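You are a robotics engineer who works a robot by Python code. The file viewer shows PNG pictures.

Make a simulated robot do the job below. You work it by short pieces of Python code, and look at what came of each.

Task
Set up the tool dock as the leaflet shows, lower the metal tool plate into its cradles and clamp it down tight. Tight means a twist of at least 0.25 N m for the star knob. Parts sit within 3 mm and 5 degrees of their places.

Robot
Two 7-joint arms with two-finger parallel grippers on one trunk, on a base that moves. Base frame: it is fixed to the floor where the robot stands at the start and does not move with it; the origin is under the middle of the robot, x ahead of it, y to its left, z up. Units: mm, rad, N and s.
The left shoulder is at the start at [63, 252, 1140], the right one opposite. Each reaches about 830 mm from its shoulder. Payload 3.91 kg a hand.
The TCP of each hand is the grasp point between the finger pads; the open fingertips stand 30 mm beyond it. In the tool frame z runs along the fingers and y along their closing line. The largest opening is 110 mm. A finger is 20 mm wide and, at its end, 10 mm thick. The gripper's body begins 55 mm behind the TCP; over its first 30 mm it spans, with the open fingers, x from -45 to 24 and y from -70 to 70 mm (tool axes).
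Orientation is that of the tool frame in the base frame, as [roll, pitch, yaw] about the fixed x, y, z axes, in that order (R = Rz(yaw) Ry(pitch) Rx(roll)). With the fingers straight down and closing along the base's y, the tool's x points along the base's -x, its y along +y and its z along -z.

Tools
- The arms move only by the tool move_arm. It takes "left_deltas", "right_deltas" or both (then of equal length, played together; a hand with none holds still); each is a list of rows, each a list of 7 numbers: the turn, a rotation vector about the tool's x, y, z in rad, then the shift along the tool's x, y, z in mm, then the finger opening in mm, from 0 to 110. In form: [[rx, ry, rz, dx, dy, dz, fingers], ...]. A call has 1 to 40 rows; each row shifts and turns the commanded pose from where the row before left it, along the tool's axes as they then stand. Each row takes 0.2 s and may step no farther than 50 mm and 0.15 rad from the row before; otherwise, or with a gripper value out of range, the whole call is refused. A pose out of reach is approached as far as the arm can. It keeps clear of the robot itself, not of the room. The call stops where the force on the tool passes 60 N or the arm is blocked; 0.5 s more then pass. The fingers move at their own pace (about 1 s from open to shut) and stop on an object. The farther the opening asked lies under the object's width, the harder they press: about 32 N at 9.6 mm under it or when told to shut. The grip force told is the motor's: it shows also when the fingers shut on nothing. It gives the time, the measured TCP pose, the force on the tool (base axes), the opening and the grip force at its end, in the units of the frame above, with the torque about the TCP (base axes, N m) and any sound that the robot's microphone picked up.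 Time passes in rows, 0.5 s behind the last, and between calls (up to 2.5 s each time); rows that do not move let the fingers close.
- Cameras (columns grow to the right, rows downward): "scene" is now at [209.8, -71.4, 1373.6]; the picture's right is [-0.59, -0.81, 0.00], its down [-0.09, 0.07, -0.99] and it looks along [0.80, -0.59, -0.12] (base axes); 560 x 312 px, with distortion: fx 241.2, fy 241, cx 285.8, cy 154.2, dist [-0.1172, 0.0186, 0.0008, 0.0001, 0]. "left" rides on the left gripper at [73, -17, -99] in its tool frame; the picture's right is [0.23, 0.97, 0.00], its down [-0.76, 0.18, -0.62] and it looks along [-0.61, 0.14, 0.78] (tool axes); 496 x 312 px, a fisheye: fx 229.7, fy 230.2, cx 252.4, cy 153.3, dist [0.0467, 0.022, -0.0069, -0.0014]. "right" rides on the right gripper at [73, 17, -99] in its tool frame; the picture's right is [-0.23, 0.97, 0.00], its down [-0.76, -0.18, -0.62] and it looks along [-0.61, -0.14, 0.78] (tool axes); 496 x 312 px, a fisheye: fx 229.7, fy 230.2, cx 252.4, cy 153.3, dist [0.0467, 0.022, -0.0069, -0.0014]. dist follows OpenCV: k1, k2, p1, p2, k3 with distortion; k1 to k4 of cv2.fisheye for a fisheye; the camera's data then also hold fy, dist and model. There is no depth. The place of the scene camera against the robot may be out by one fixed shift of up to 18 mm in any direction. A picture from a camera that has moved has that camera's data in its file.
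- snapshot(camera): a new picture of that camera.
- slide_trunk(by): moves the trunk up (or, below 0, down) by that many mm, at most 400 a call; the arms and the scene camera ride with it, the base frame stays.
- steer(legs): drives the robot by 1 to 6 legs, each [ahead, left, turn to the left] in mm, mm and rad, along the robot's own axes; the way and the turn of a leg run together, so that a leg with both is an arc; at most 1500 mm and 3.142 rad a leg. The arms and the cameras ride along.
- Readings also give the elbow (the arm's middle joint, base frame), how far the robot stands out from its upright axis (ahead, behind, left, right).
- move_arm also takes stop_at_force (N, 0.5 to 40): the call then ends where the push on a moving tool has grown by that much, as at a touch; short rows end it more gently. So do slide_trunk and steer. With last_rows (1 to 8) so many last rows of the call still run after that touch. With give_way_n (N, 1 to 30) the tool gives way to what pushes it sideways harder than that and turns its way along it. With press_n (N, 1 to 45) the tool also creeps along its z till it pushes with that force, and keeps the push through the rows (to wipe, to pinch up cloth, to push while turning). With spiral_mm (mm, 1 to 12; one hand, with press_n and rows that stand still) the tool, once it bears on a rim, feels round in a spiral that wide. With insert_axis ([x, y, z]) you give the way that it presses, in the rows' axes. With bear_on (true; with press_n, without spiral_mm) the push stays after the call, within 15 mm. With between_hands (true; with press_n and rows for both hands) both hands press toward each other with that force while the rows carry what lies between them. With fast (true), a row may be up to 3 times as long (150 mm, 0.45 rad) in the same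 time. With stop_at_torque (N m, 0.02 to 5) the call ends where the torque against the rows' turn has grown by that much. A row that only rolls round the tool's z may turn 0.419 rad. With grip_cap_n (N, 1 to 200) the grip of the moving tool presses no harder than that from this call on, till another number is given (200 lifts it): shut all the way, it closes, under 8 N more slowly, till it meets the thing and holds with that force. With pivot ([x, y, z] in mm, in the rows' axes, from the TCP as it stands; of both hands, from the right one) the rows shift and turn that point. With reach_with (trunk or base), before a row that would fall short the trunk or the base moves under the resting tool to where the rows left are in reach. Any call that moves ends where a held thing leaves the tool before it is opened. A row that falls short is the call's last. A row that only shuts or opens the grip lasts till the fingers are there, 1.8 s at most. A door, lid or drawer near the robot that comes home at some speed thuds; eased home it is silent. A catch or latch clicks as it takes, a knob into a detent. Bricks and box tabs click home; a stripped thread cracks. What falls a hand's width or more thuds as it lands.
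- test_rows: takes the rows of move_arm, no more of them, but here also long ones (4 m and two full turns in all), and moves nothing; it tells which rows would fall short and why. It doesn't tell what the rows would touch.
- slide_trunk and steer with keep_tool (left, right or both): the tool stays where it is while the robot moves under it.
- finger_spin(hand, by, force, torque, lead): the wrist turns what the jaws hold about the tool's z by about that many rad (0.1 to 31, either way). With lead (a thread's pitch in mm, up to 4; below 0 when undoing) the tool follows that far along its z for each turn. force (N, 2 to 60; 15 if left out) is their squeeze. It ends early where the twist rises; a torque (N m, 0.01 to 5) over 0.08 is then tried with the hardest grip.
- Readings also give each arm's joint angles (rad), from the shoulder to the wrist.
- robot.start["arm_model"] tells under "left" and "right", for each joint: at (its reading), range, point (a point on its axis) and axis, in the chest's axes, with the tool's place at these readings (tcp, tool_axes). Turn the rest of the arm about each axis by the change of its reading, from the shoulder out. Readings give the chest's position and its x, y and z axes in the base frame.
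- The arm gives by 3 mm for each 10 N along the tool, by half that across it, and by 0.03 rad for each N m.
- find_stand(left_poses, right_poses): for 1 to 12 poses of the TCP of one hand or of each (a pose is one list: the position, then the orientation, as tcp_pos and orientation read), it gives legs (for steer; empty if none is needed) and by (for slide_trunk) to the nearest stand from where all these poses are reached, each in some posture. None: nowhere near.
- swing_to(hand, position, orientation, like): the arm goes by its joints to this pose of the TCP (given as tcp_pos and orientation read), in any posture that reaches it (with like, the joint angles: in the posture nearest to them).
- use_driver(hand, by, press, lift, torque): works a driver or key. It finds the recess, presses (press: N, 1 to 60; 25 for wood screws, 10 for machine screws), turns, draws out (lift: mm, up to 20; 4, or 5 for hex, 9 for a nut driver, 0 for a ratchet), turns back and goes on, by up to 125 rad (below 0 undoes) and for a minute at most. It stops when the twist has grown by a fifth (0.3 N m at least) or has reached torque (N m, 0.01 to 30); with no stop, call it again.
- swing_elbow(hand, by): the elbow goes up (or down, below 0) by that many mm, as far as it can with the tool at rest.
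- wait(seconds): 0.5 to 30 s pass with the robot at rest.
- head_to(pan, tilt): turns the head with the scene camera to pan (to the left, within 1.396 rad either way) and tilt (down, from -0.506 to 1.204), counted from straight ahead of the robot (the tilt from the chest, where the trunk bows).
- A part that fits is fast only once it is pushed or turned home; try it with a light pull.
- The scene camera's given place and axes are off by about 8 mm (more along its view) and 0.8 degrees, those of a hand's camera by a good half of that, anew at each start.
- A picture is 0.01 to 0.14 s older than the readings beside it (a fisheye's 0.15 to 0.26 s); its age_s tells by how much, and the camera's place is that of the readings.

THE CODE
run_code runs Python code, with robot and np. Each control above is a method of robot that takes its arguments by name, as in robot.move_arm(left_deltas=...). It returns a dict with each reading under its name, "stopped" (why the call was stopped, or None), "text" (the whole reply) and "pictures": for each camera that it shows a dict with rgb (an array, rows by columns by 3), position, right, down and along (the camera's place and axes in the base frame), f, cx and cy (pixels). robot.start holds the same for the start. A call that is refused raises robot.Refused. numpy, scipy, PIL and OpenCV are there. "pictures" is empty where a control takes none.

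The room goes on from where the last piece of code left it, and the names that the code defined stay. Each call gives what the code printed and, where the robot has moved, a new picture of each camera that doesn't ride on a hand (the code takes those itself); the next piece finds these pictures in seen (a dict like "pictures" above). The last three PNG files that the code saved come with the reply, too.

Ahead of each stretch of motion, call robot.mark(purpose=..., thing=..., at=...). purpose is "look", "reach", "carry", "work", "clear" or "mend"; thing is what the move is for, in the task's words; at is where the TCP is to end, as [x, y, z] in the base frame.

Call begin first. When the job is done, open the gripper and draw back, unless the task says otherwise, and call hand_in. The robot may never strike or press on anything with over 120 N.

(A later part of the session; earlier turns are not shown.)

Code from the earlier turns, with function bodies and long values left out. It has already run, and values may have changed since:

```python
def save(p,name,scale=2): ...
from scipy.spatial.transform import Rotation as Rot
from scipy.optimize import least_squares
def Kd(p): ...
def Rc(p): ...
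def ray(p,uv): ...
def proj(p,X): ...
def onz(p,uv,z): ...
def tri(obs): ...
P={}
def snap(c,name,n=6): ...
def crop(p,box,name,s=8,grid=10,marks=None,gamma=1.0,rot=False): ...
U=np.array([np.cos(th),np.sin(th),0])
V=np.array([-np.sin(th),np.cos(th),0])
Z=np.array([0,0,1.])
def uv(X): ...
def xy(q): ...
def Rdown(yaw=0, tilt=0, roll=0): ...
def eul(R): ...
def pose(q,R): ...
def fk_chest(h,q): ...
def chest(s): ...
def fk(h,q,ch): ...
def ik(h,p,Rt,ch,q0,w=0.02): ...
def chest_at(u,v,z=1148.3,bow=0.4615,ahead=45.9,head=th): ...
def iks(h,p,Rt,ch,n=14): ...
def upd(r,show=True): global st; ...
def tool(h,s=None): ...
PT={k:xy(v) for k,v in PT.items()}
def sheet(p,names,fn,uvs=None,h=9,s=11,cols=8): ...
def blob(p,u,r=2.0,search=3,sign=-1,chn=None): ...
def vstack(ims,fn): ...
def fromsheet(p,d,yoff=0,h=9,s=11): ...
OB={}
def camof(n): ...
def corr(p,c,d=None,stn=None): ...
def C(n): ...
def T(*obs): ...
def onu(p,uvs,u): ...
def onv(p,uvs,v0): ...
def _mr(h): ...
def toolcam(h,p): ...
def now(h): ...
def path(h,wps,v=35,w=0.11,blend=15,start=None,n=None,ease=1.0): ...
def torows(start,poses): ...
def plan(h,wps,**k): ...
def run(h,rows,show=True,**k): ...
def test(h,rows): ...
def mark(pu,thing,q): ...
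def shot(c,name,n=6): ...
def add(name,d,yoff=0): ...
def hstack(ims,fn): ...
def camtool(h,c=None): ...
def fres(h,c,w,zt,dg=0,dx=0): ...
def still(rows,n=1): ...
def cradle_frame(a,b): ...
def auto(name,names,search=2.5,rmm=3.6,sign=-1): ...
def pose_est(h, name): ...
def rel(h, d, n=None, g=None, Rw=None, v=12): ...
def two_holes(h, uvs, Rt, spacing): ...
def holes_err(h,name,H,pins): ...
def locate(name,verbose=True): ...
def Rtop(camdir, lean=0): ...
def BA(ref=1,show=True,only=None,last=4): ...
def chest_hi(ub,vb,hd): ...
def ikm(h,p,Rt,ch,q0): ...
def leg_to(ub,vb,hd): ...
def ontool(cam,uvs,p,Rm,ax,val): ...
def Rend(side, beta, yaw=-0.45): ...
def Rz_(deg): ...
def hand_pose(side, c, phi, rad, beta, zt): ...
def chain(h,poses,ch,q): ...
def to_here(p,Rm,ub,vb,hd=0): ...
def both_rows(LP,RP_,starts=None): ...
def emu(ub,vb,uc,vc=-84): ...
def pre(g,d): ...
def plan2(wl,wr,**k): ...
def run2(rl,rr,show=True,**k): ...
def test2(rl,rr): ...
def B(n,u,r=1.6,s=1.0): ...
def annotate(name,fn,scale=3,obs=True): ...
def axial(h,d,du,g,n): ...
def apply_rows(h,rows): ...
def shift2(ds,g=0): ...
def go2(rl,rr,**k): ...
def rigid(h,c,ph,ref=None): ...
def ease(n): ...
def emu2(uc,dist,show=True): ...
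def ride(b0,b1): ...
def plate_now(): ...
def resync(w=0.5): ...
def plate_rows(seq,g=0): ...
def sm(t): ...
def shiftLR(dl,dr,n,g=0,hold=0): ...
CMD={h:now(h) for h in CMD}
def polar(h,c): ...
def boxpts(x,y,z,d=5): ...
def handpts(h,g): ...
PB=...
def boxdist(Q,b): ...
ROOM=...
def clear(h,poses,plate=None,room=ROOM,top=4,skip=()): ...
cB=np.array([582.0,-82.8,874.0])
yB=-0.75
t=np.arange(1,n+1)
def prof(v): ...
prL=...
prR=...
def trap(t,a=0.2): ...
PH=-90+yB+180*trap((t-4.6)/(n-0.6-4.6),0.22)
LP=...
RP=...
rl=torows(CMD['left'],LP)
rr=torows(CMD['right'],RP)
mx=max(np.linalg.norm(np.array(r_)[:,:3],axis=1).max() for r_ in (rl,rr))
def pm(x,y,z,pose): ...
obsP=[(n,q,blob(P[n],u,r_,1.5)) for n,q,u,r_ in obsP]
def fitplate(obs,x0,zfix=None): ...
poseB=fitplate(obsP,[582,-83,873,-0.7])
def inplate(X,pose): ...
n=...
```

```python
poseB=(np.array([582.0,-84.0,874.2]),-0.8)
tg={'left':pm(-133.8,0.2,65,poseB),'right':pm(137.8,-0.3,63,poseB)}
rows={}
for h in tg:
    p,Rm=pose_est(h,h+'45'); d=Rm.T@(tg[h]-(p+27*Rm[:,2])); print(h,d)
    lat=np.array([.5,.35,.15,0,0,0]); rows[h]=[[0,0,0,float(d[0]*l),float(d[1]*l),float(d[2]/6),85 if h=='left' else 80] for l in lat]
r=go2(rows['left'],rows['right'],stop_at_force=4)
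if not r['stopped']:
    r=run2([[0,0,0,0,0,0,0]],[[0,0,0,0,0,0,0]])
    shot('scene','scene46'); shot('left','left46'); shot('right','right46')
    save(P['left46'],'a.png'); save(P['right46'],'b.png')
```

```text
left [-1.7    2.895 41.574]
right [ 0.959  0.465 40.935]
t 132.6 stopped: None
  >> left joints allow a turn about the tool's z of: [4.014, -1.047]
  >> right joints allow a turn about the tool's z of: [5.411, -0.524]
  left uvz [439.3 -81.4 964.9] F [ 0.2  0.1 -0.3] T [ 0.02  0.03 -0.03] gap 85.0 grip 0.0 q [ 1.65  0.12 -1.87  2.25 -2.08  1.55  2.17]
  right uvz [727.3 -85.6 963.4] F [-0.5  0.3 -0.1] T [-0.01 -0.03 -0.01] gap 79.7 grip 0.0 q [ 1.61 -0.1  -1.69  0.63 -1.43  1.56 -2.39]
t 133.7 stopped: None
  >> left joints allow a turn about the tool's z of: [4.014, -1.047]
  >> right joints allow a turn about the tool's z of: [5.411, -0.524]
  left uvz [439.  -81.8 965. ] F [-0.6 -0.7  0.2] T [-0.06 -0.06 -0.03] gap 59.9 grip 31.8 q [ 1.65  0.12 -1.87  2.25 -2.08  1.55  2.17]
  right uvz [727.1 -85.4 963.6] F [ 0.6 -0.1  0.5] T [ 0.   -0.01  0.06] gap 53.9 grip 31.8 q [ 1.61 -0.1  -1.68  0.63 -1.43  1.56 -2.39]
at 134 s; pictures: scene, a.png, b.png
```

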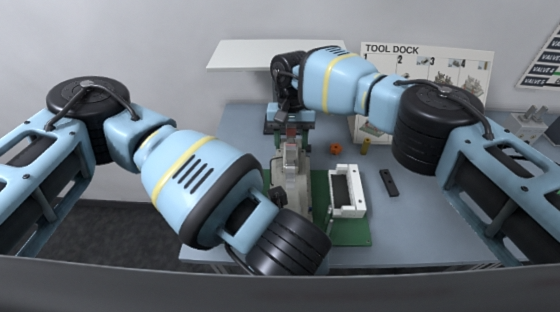

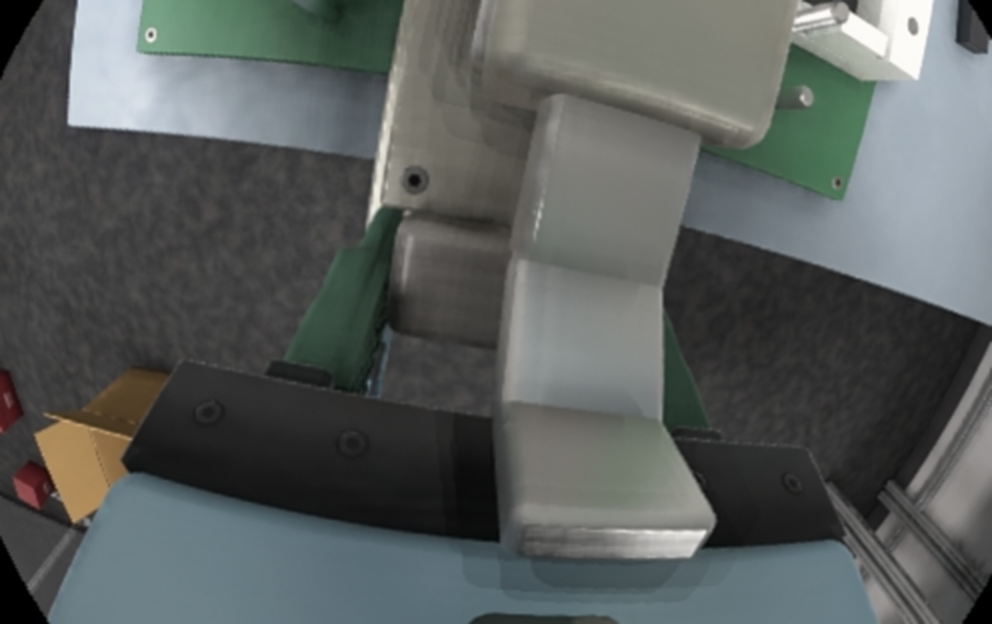

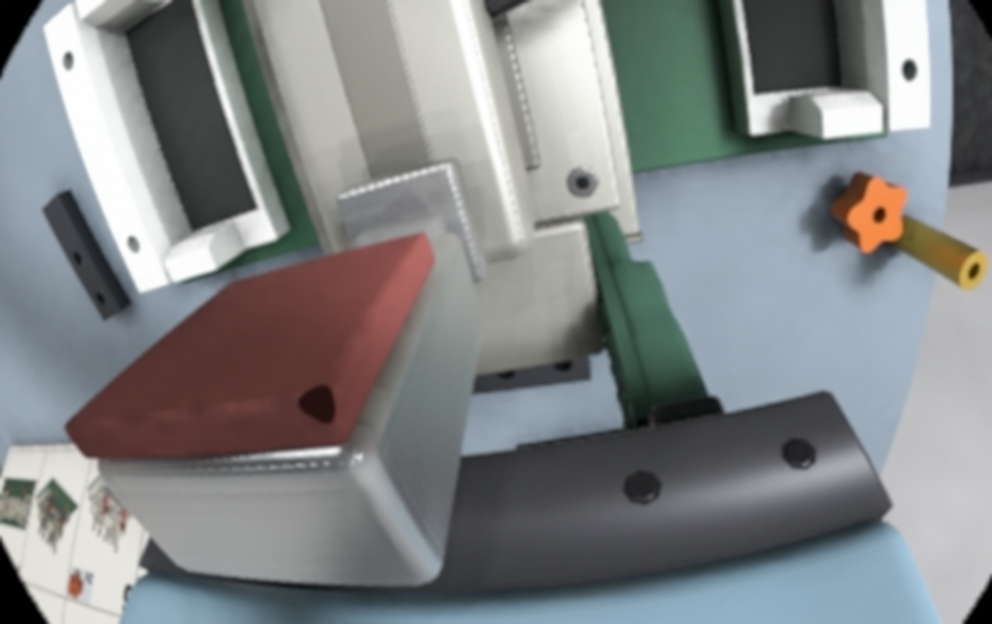

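```python
resync(0.7)
G0={h:(CMD[h][0].copy(),CMD[h][1].copy()) for h in CMD}; c0=np.array([582.5,-83.3,874.2]); ph0=-0.8
scr0={h:blob(P[h+'46'],q,2.5,3) for h,q in [('left',(207,89.5)),('right',(290.5,91))]}
n=34; t=np.arange(1,n+1)
zs=np.interp(t,[0,1,2,3,4,7,8,9,10,12,25,27,29,32,33,34],[874.2,877,882,891,904,950,963,974,982,989,989,985,972,944,938,936])
phs=ph0+(-90.53-ph0)*sm((t-6)/23.)
w=sm((t-14)/15.)
cs=[np.r_[c0[:2]+(np.array([636.8,-83.0])-c0[:2])*w[i],zs[i]] for i in range(n)]
seq=list(zip(cs,phs))
def plate_clear(seq):
    pts=np.vstack([boxpts(*PB[k],6) for k in ['base']]); out={}
    for i,(c,a) in enumerate(seq):
        a=np.radians(a); W=np.c_[pts[:,0]*np.cos(a)-pts[:,1]*np.sin(a),pts[:,0]*np.sin(a)+pts[:,1]*np.cos(a),pts[:,2]]+c
        for k in ['stR','stL','crL','crR','shelf']:
            d=boxdist(W,ROOM[k]); 
            if k not in out or d<out[k][0]: out[k]=(round(float(d),1),i)
    print(out)
plate_clear(seq)
for h in CMD: clear(h,[rigid(h,c,a)+(55,) for c,a in seq],top=3)
rl,rr=plate_rows(seq); mx=np.linalg.norm(np.array(rl)[:,:3],axis=1).max(); print(mx,np.linalg.norm(np.array(rl)[:,3:6],axis=1).round(0),np.linalg.norm(np.array(rr)[:,3:6],axis=1).round(0))
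ok=test2(rl,rr)
```

```text
{'stR': (25.9, 30), 'stL': (25.6, 33), 'crL': (23.0, 33), 'crR': (23.0, 33), 'shelf': (124.9, 12)}
left [((67.1, 33), ('finger', 'stL')), ((75.7, 0), ('finger', 'stR')), ((81.4, 0), ('finger', 'table'))]
right [((20.1, 0), ('wrist', 'shelf')), ((37.2, 13), ('body', 'shelf')), ((66.4, 0), ('finger', 'board'))]
0.12918177310896622 [ 3.  5.  9. 13. 15. 15. 15. 13. 11.  9.  8. 10. 12. 14. 16. 18. 19. 21. 22. 22. 22. 20. 18. 15. 11.  8.  5.  7.  7.  9.  9.  9.  6.  2.] [ 3.  5.  9. 13. 15. 15. 15. 13. 11.  9.  8. 10. 12. 14. 16. 17. 17. 16. 15. 13. 10.  8.  5.  4.  2.  2.  2.  7.  7.  9.  9.  9.  6.  2.]
34 rows: every row is in reach
at 134 s; pictures: scene
```

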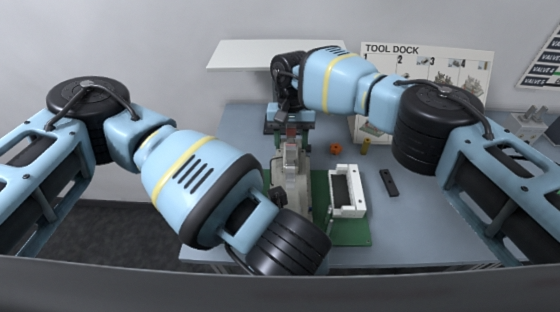

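```python
mark('carry','metal tool plate',uv(rigid('left',[636.8,-83,892],-90.53)[0]))
r=go2(still(rl),still(rr))
shot('scene','scene47'); shot('left','left47'); shot('right','right47')
for h in scr0: print(h,scr0[h],blob(P[h+'47'],scr0[h],2.5,6))
print(plate_now(),[uv(CMD[h][0]) for h in CMD])
save(P['left47'],'a.png',3); save(P['right47'],'b.png',3); crop(P['scene47'],(190,90,400,260),'c.png',s=7)
```

```text
t 140.8 stopped: None
  >> left joints allow a turn about the tool's z of: [2.443, -3.491]
  >> right joints allow a turn about the tool's z of: [3.491, -2.443]
  left uvz [ 637.7   59.7 1027.3] F [  1.7   1.1 -15.5] T [0.01 0.08 0.12] gap 59.9 grip 32.0 q [ 1.68  0.72 -1.6   1.8  -1.5   1.27 -0.52]
  right uvz [ 637.4 -228.4 1022.2] F [ -1.9  -1.8 -16.8] T [-0.27 -0.07  0.39] gap 54.1 grip 32.1 q [ 1.76  0.71 -1.72  1.81 -1.49  1.26 -0.48]
left [206.55  89.65] [206.85  89.2 ]
right [291.   90.8] [291.65  91.55]
(array([636.8, -83. , 936. ]), np.float64(-90.53)) [array([ 636.334,   59.916, 1026.497]), array([ 635.833, -226.999, 1025.692])]
at 141 s; pictures: scene, a.png, b.png, c.png
```

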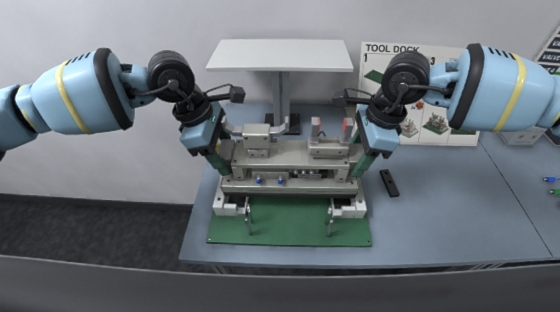

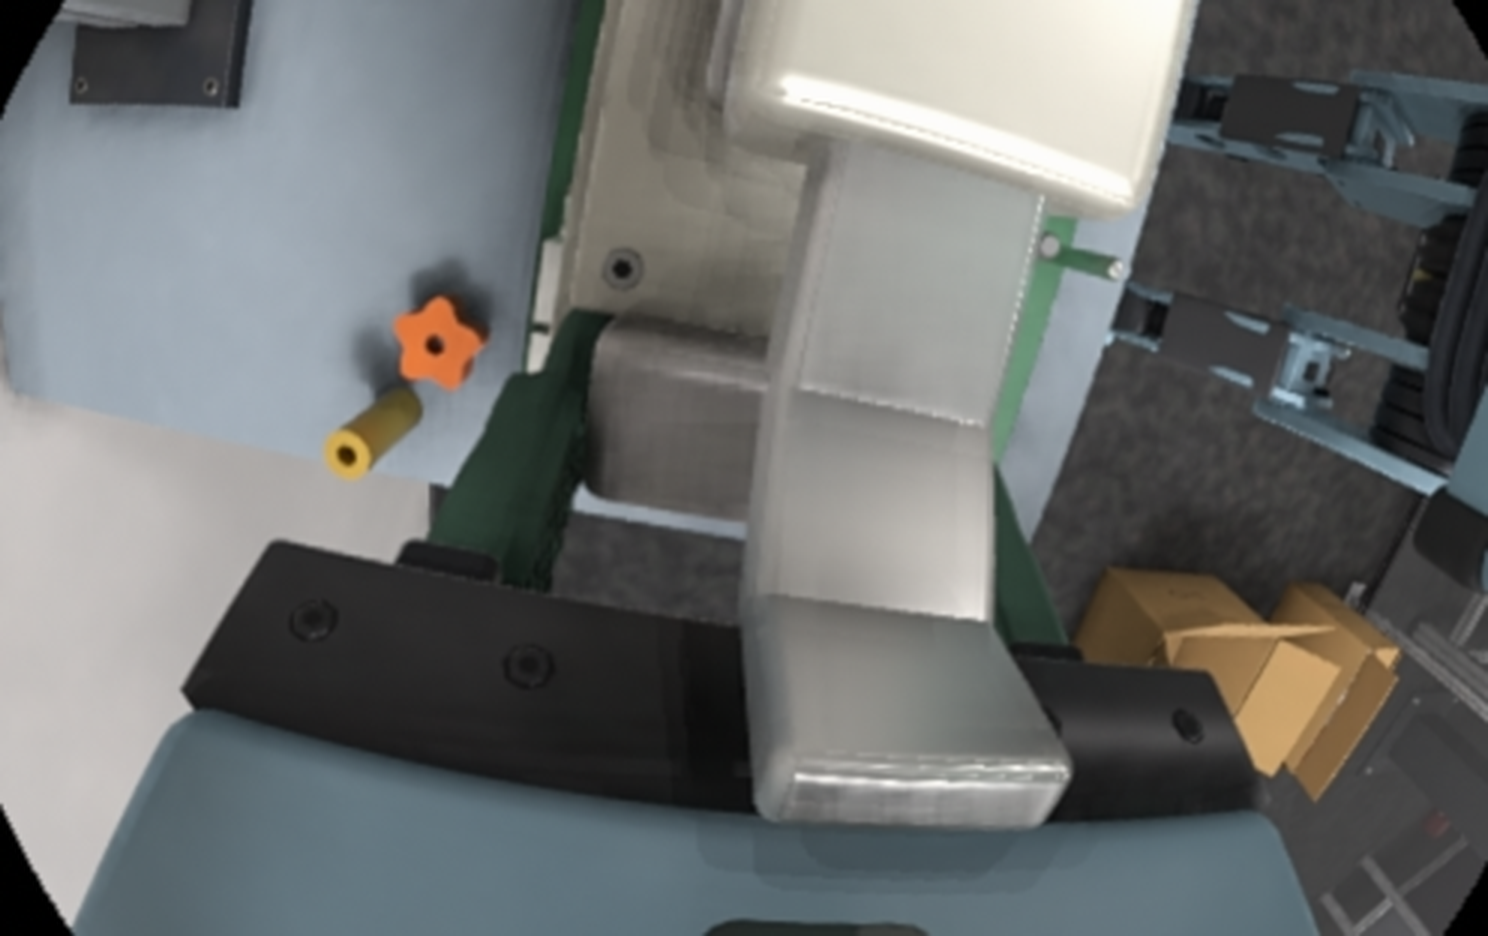

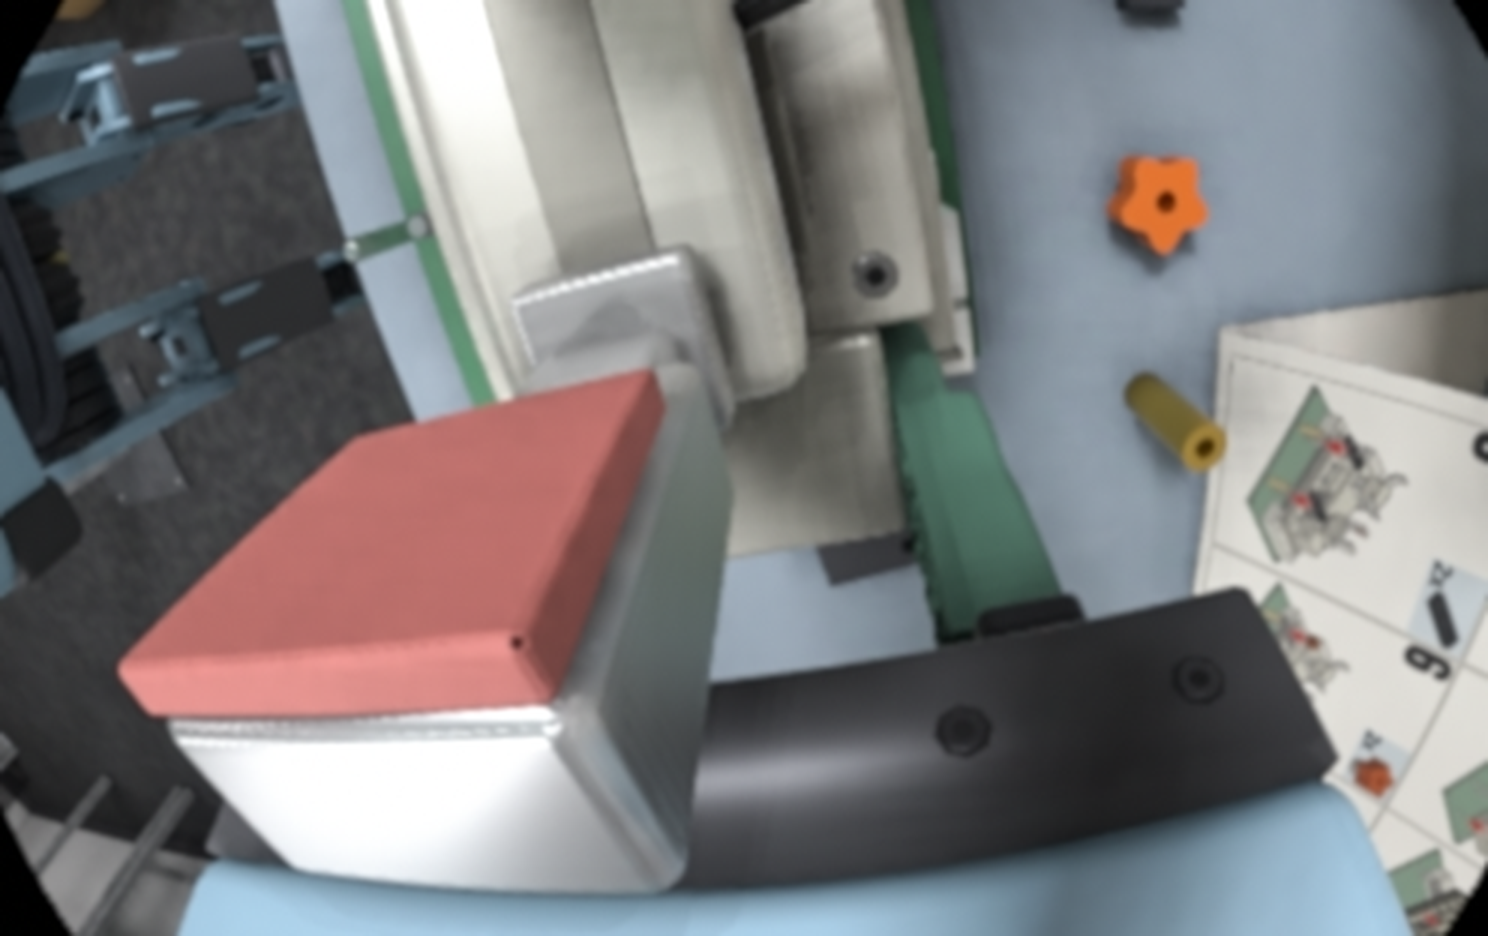

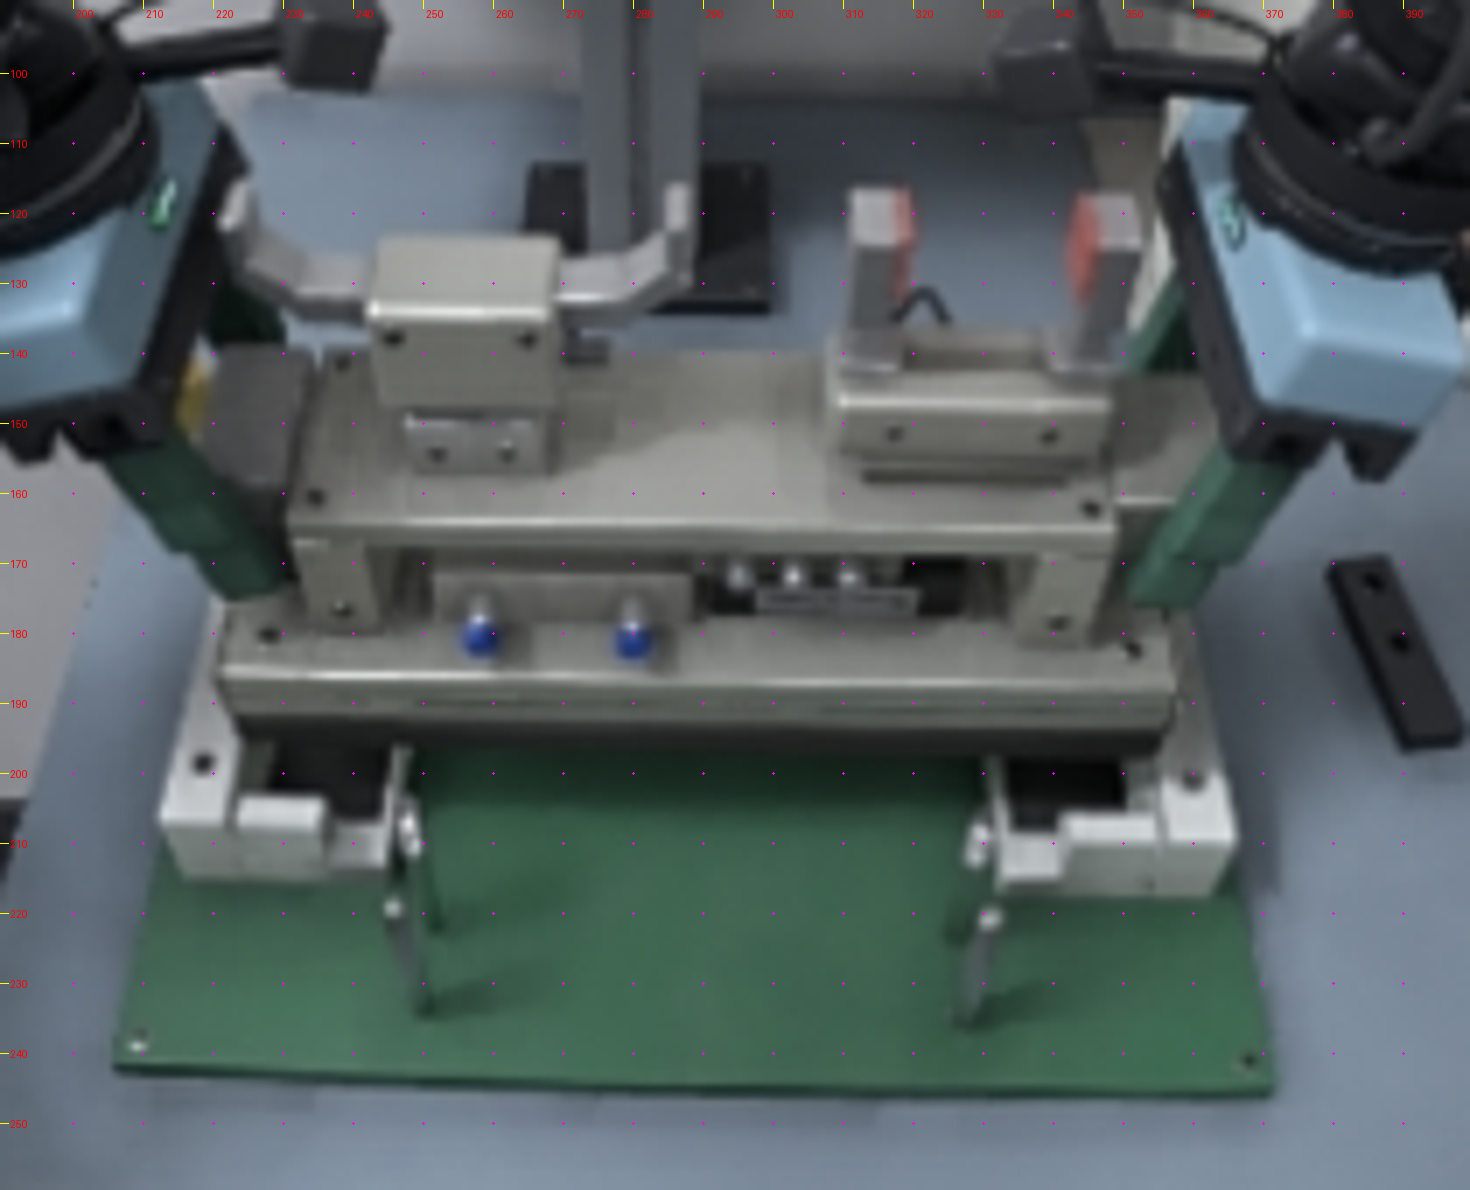

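```python
auto('left47',['knL2','slL'],search=4); OB['left47'].update({'stL':blob(P['left47'],(349.3,81.3),2.5,1.5,sign=1),'poL':blob(P['left47'],(371.8,88.8),2.2,1.5,sign=1)})
auto('right47',['knR','slR'],search=4); OB['right47'].update({'stR':blob(P['right47'],(138.7,74.7),2.5,1.5,sign=1),'poR':blob(P['right47'],(117,82),2.2,1.5,sign=1)})
auto('scene47',['dLn','dRn','bRm','bRe'],search=2)
OB['left45'].pop('poR',None)
BA(only=['slL','slR','knR','knL2','bLm','bLe','bRm','bRe','poR','poL','stR','stL','dRn','dRf','dLn','dLf'],last=3)
def fitplate6(obs,x0,prior=None):
    def W(x,q): return xy(x[:3])+Rot.from_rotvec(xy([np.radians(x[4]),np.radians(x[5]),0])).as_matrix()@Rz_(x[3])@xy(q)
    def f(x): return np.r_[np.concatenate([(proj(C(n),W(x,q))-u)*(1 if n.startswith('scene') else 0.4) for n,q,u in obs]),x[4]*0.5,[] if prior is None else prior(x)]
    s=least_squares(f,x0); print('plate u,v,z,yaw,rot u,rot v',s.x.round(2),'res',s.fun.round(1)); return s.x
gy,by=27.6,36.0
o=[('left47',(-111.6,gy,97.6),(206.85,89.2),2.5),('right47',(111.6,gy,97.6),(291.65,91.55),2.5),
   ('scene47',(-111.6,-gy,97.6),(234.6,160.5),1.3),('scene47',(-111.6,gy,97.6),(238.3,141.2),1.3),('scene47',(111.6,-gy,97.6),(345.3,162.2),1.3),('scene47',(-134.6,-by,39.3),(228,180.1),1.3),('scene47',(134.6,-by,39.3),(351.3,182.3),1.3)]
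o=[(n,q,blob(P[n],u,r_,1.0)) for n,q,u,r_ in o]
x47=fitplate6(o,[636,-83,936,-90.5,0,0])
D=np.array([uv(PT[k]) for k in ['dRn','dRf','dLn','dLf']]); print('dock',D.mean(0),np.degrees(np.arctan2(-(D[2,0]+D[3,0]-D[0,0]-D[1,0]),D[2,1]+D[3,1]-D[0,1]-D[1,1])))
```

```text
left [ 1.165 -1.268 -2.127] [ 0.377 -0.015  0.301]
right [ 2.497 -5.94   4.078] [-0.186  0.189 -0.037]
scene [ 3.28  11.11  -5.897] [ 0.489 -0.806 -0.453]
{0: (array([0.4  , 0.477]), np.float64(-0.05)), 2: (array([-0.15 ,  0.427]), np.float64(0.01)), 3: (array([-0.399,  1.527]), np.float64(-0.01)), 4: (array([-0.77 , -0.416]), np.float64(0.06)), 1: (array([0., 0.]), np.float64(0.0))} finger [ 9.41  26.693  0.208]
left47 rms 0.25 [-0.358  0.3    0.203] [ 0.036 -0.011  0.047] []
right47 rms 0.18 [-0.632 -0.344  0.298] [-0.016  0.042 -0.029] []
scene47 rms 0.18 [ 0.532  0.37  -0.659] [ 0.069 -0.009  0.004] []
slL [775.2 128.9 917.2] [0.5 0.4 0.7]
slR [ 792.2 -308.4  917.1] [0.5 0.4 0.7]
knR [ 790.6 -220.   886.8] [0.4 0.4 0.7]
bLm [ 805.1 -105.9  873. ] [0.4 0.3 0.7]
bLe [806.7 -75.9 873.1] [0.4 0.3 0.7]
bRm [ 675.4 -357.1  872.9] [0.4 0.4 0.7]
bRe [ 705.1 -353.5  873.1] [0.5 0.4 0.7]
poR [ 523.9 -170.2  946. ] [0.5 0.5 0.8]
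poL [525.6   5.4 946.3] [0.5 0.5 0.8]
stR [ 554.2 -171.2  954.9] [0.5 0.4 0.8]
stL [556.3   5.3 954.8] [0.5 0.4 0.8]
knL2 [751.6  89.6 886.8] [0.5 0.4 0.7]
dRn [ 590.2 -249.6  912.6] [0.5 0.4 0.7]
dRf [ 679.9 -250.9  912.7] [0.4 0.4 0.7]
dLn [593.3  83.9 912.7] [0.5 0.4 0.7]
dLf [683.4  83.  912.7] [0.4 0.4 0.7]
plate u,v,z,yaw,rot u,rot v [639.04 -83.8  935.24 -90.12   0.25  -0.38] res [ 0.4 -0.5 -0.6 -0.7  0.3 -0.3  0.6 -0.2 -0.3 -0.4  0.4 -0.1 -0.4 -0.4  0.1]
dock [636.661 -83.379 912.678] -0.5671029362893422
at 141 s; pictures: none, as the robot has not moved
```

```python
auto('right46',['dRn','dRf','dLf','knL2','slL','bRm','bRe'],search=4); locate('right46')
OB['left46']={'dRn':blob(P['left46'],proj(C('left46'),PT['dRn']),2.5,3)}; locate('left46')
for h in ['left','right']:
    p0,R0=pose_est(h,h+'46'); p1,R1=pose_est(h,h+'47'); Dm=R1@R0.T
    end=pm(-134 if h=='left' else 134,0,2.5,poseB)
    print(h,'tcp',uv(p0).round(1),uv(p1).round(1),'end bottom now',uv(p1+Dm@(end-p0)).round(1),'normal',np.degrees(uv(Dm@Z)[:2]).round(2),'yaw',np.degrees(Rot.from_matrix(Dm).as_rotvec()[2])-0.8)
for n,q,u in o: print(n,q,uv(onz(C(n),u,935.5+q[2]-q[0]*0.005)).round(1))
# cradle pocket from the close picture left44 / right46
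crop(P['left44'],(340,0,480,160),'a.png',s=7); crop(P['right46'],(10,0,160,160),'b.png',s=7)
```

```text
right46 shift [ 0.519 -0.863 -0.469] [ 0.111  0.017 -0.043] res [-0.3  0.2 -0.2 -0.1  0.1 -0.1  0.1  0.2 -0.2  0.   0.3 -0.1  0.4 -0.2]
left46 shift [ 1.401  0.819 -0.013] [ 0.009 -0.023  0.031] res [-0.  -0.1]
left tcp [441.  -83.  964.3] [ 639.1   57.6 1026.9] end bottom now [639.6  51.2 939.3] normal [ 0.23 -0.44] yaw -90.54216966402561
right tcp [725.8 -85.6 963.7] [ 638.4 -227.8 1025.3] end bottom now [ 637.9 -218.9  938.2] normal [-0.    0.55] yaw -89.96044031753277
left47 (-111.6, 27.6, 97.6) [ 666.6   28.  1033.7]
right47 (111.6, 27.6, 97.6) [ 666.2 -196.8 1032.5]
scene47 (-111.6, -27.6, 97.6) [ 609.8   27.7 1033.7]
scene47 (-111.6, 27.6, 97.6) [ 665.5   28.5 1033.7]
scene47 (111.6, -27.6, 97.6) [ 609.1 -196.1 1032.5]
scene47 (-134.6, -36.0, 39.3) [602.3  51.4 975.5]
scene47 (134.6, -36.0, 39.3) [ 601.1 -219.   974.1]
at 141 s; pictures: a.png, b.png
```

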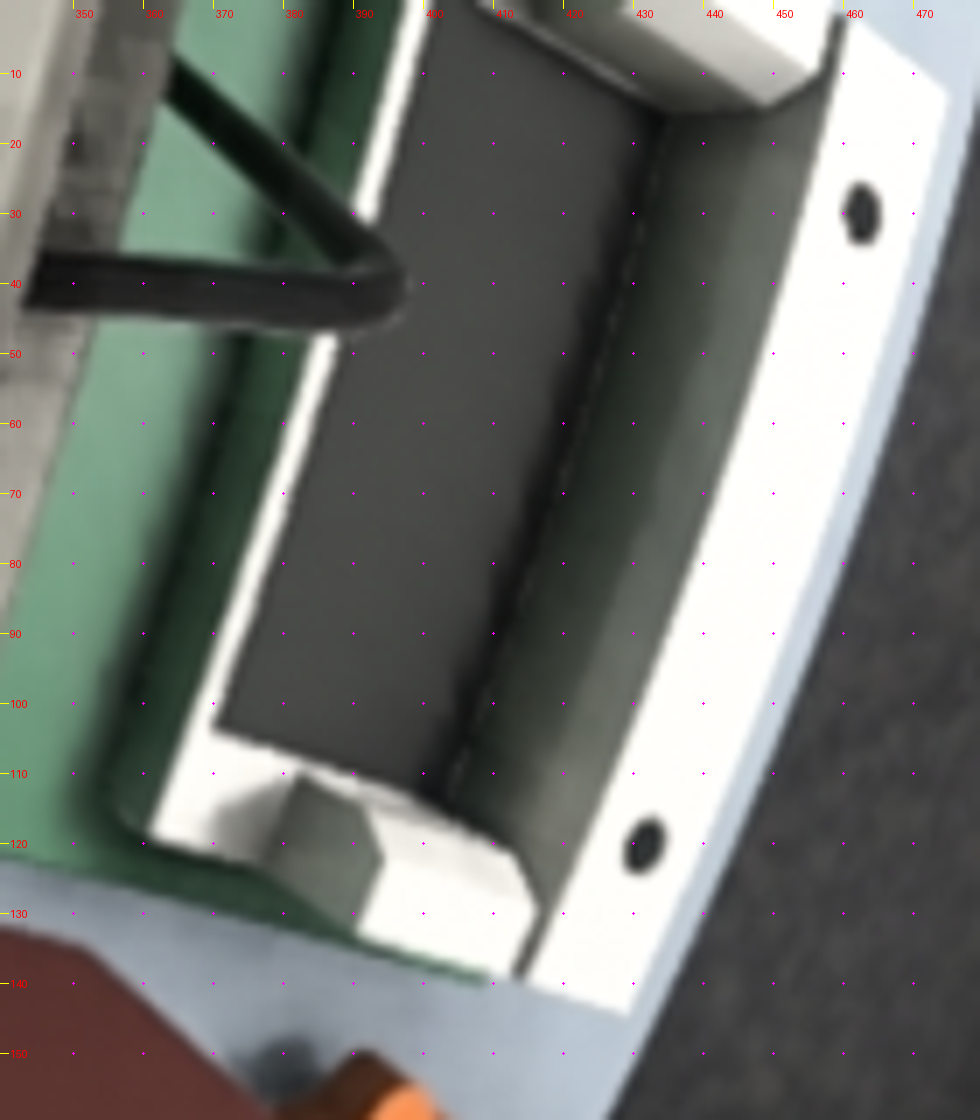

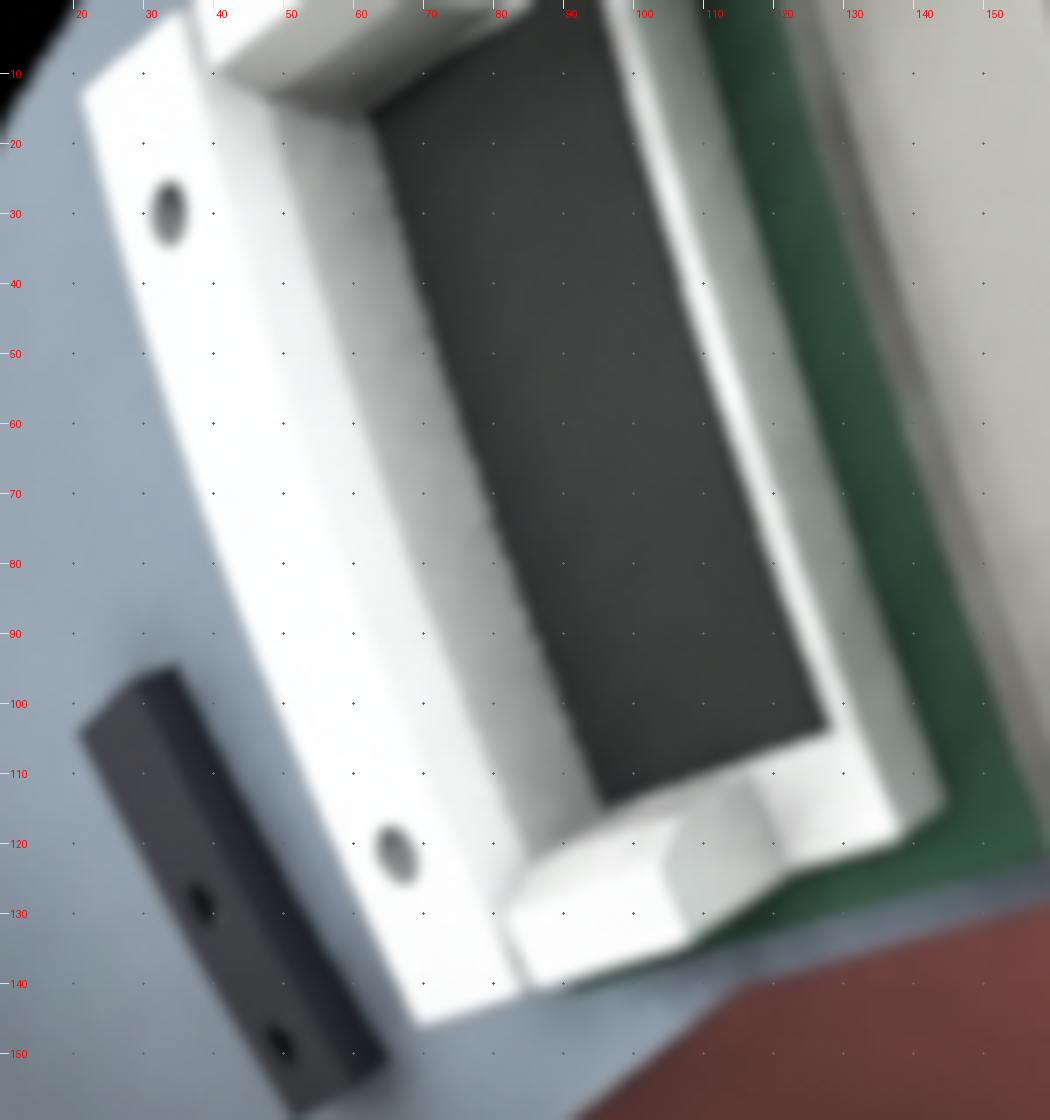

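```python
c1,p1=plate_now()
dz=np.array([3,8,13,18,23,28,32,36,39,42,44,46,48,50]); w=np.clip(np.arange(1,len(dz)+1)/3,0,1)
seq=[(c1+np.array([-1.5*a,0.5*a,-z]),p1-0.3*a) for a,z in zip(w,dz)]
rl,rr=plate_rows(seq)
for rws,h,s_ in [(rl,'left',-0.6),(rr,'right',0.6)]:
    rws[0][3:6]=list(np.array(rws[0][3:6])+CMD[h][1].T@(Z*s_))
r=go2(rl,rr,stop_at_force=9)
shot('scene','scene48'); shot('left','left48'); shot('right','right48')
for h in scr0: print(h,scr0[h],blob(P[h+'48'],scr0[h],2.5,6))
crop(P['scene48'],(190,90,400,260),'c.png',s=7)
```

```text
t 144.2 stopped: stopped in row 14 (left hand): the force on the tool changed by as much as was asked; the commanded pose now lies on the row's line, as far along as the tool got
  >> left joints allow a turn about the tool's z of: [2.443, -3.491]
  >> right joints allow a turn about the tool's z of: [3.491, -2.443]
  >> stopped in row 14 (left hand): the force on the tool changed by as much as was asked; the commanded pose now lies on the row's line, as far along as the tool got
  left uvz [636.4  59.3 982.2] F [ -0.1  -2.5 -14.5] T [-0.03 -0.19  0.05] gap 59.9 grip 31.5 q [ 1.6   0.71 -1.64  1.78 -1.57  1.19 -0.54]
  right uvz [ 633.  -226.7  980.9] F [  0.1   2.3 -13.2] T [-0.02 -0.1   0.28] gap 54.1 grip 31.5 q [ 1.69  0.7  -1.76  1.8  -1.57  1.18 -0.47]
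left [206.55  89.65] [206.95  89.25]
right [291.   90.8] [291.8   91.25]
at 144 s; pictures: scene, c.png
```

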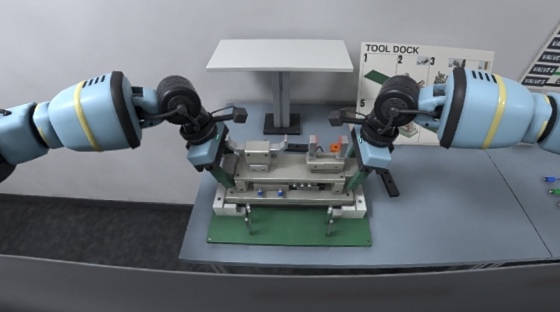

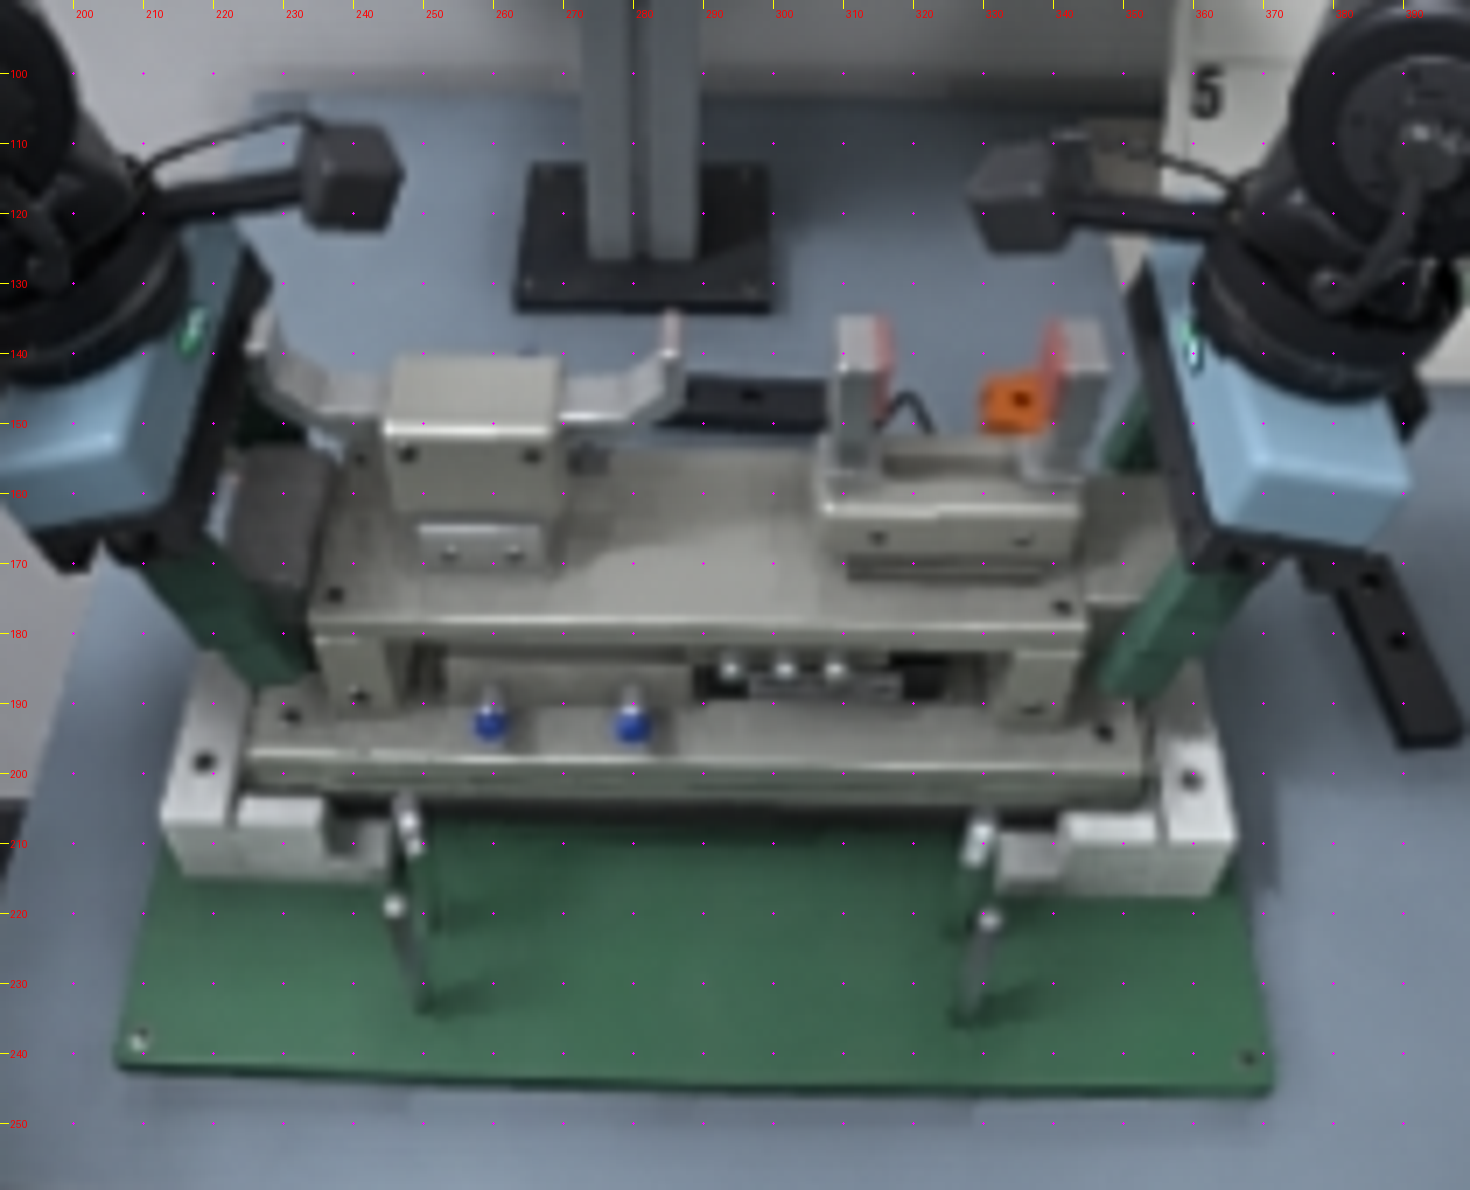

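```python
auto('left48',['knL2','slL'],search=4); auto('right48',['knR','slR'],search=4); auto('scene48',['dLn','dRn','bRm','bRe','knR'],search=2)
for n in ['left48','right48','scene48']: locate(n)
o=[('left48',(-111.6,gy,97.6),(206.95,89.25),2.5),('right48',(111.6,gy,97.6),(291.8,91.25),2.5),
   ('scene48',(-111.6,-gy,97.6),(237.3,174.4),1.3),('scene48',(-111.6,gy,97.6),(241,155),1.3),('scene48',(111.6,-gy,97.6),(341.3,176.2),1.3),('scene48',(-134.6,-by,39.3),(231.2,191.8),1.3),('scene48',(134.6,-by,39.3),(347.1,194),1.3)]
o=[(n,q,blob(P[n],u,r_,1.0)) for n,q,u,r_ in o]
x48=fitplate6(o,[636,-83,892,-90.5,0,0])
for n,q,u in o: print(n,q,uv(onz(C(n),u,891.3+q[2])).round(1))
save(P['left48'],'a.png',3); save(P['right48'],'b.png',3)
```

```text
left48 shift [ 0.471 -2.027 -0.393] [-0.038  0.003 -0.027] res [ 0.1 -0.1 -0.1 -0. ]
right48 shift [ 0.79   0.515 -1.194] [ 0.022 -0.001  0.014] res [ 0.   0.1 -0.  -0.2]
scene48 shift [ 0.763  0.337 -0.897] [ 0.06  -0.001 -0.03 ] res [ 0.2 -0.2 -0.1 -0.1 -0.1  0.1 -0.2  0.2  0.2 -0. ]
plate u,v,z,yaw,rot u,rot v [636.6  -83.15 890.41 -90.42   0.07  -0.41] res [ 0.3 -0.3 -0.4 -0.4  0.3 -0.3  0.5  0.  -0.3 -0.4  0.2 -0.1 -0.4 -0.4  0. ]
left48 (-111.6, 27.6, 97.6) [664.6  28.5 988.9]
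right48 (111.6, 27.6, 97.6) [ 663.  -195.4  988.9]
scene48 (-111.6, -27.6, 97.6) [607.5  28.8 988.9]
scene48 (-111.6, 27.6, 97.6) [664.   29.3 988.9]
scene48 (111.6, -27.6, 97.6) [ 605.5 -194.9  988.9]
scene48 (-134.6, -36.0, 39.3) [600.3  51.8 930.6]
scene48 (134.6, -36.0, 39.3) [ 597.4 -217.9  930.6]
at 144 s; pictures: a.png, b.png
```

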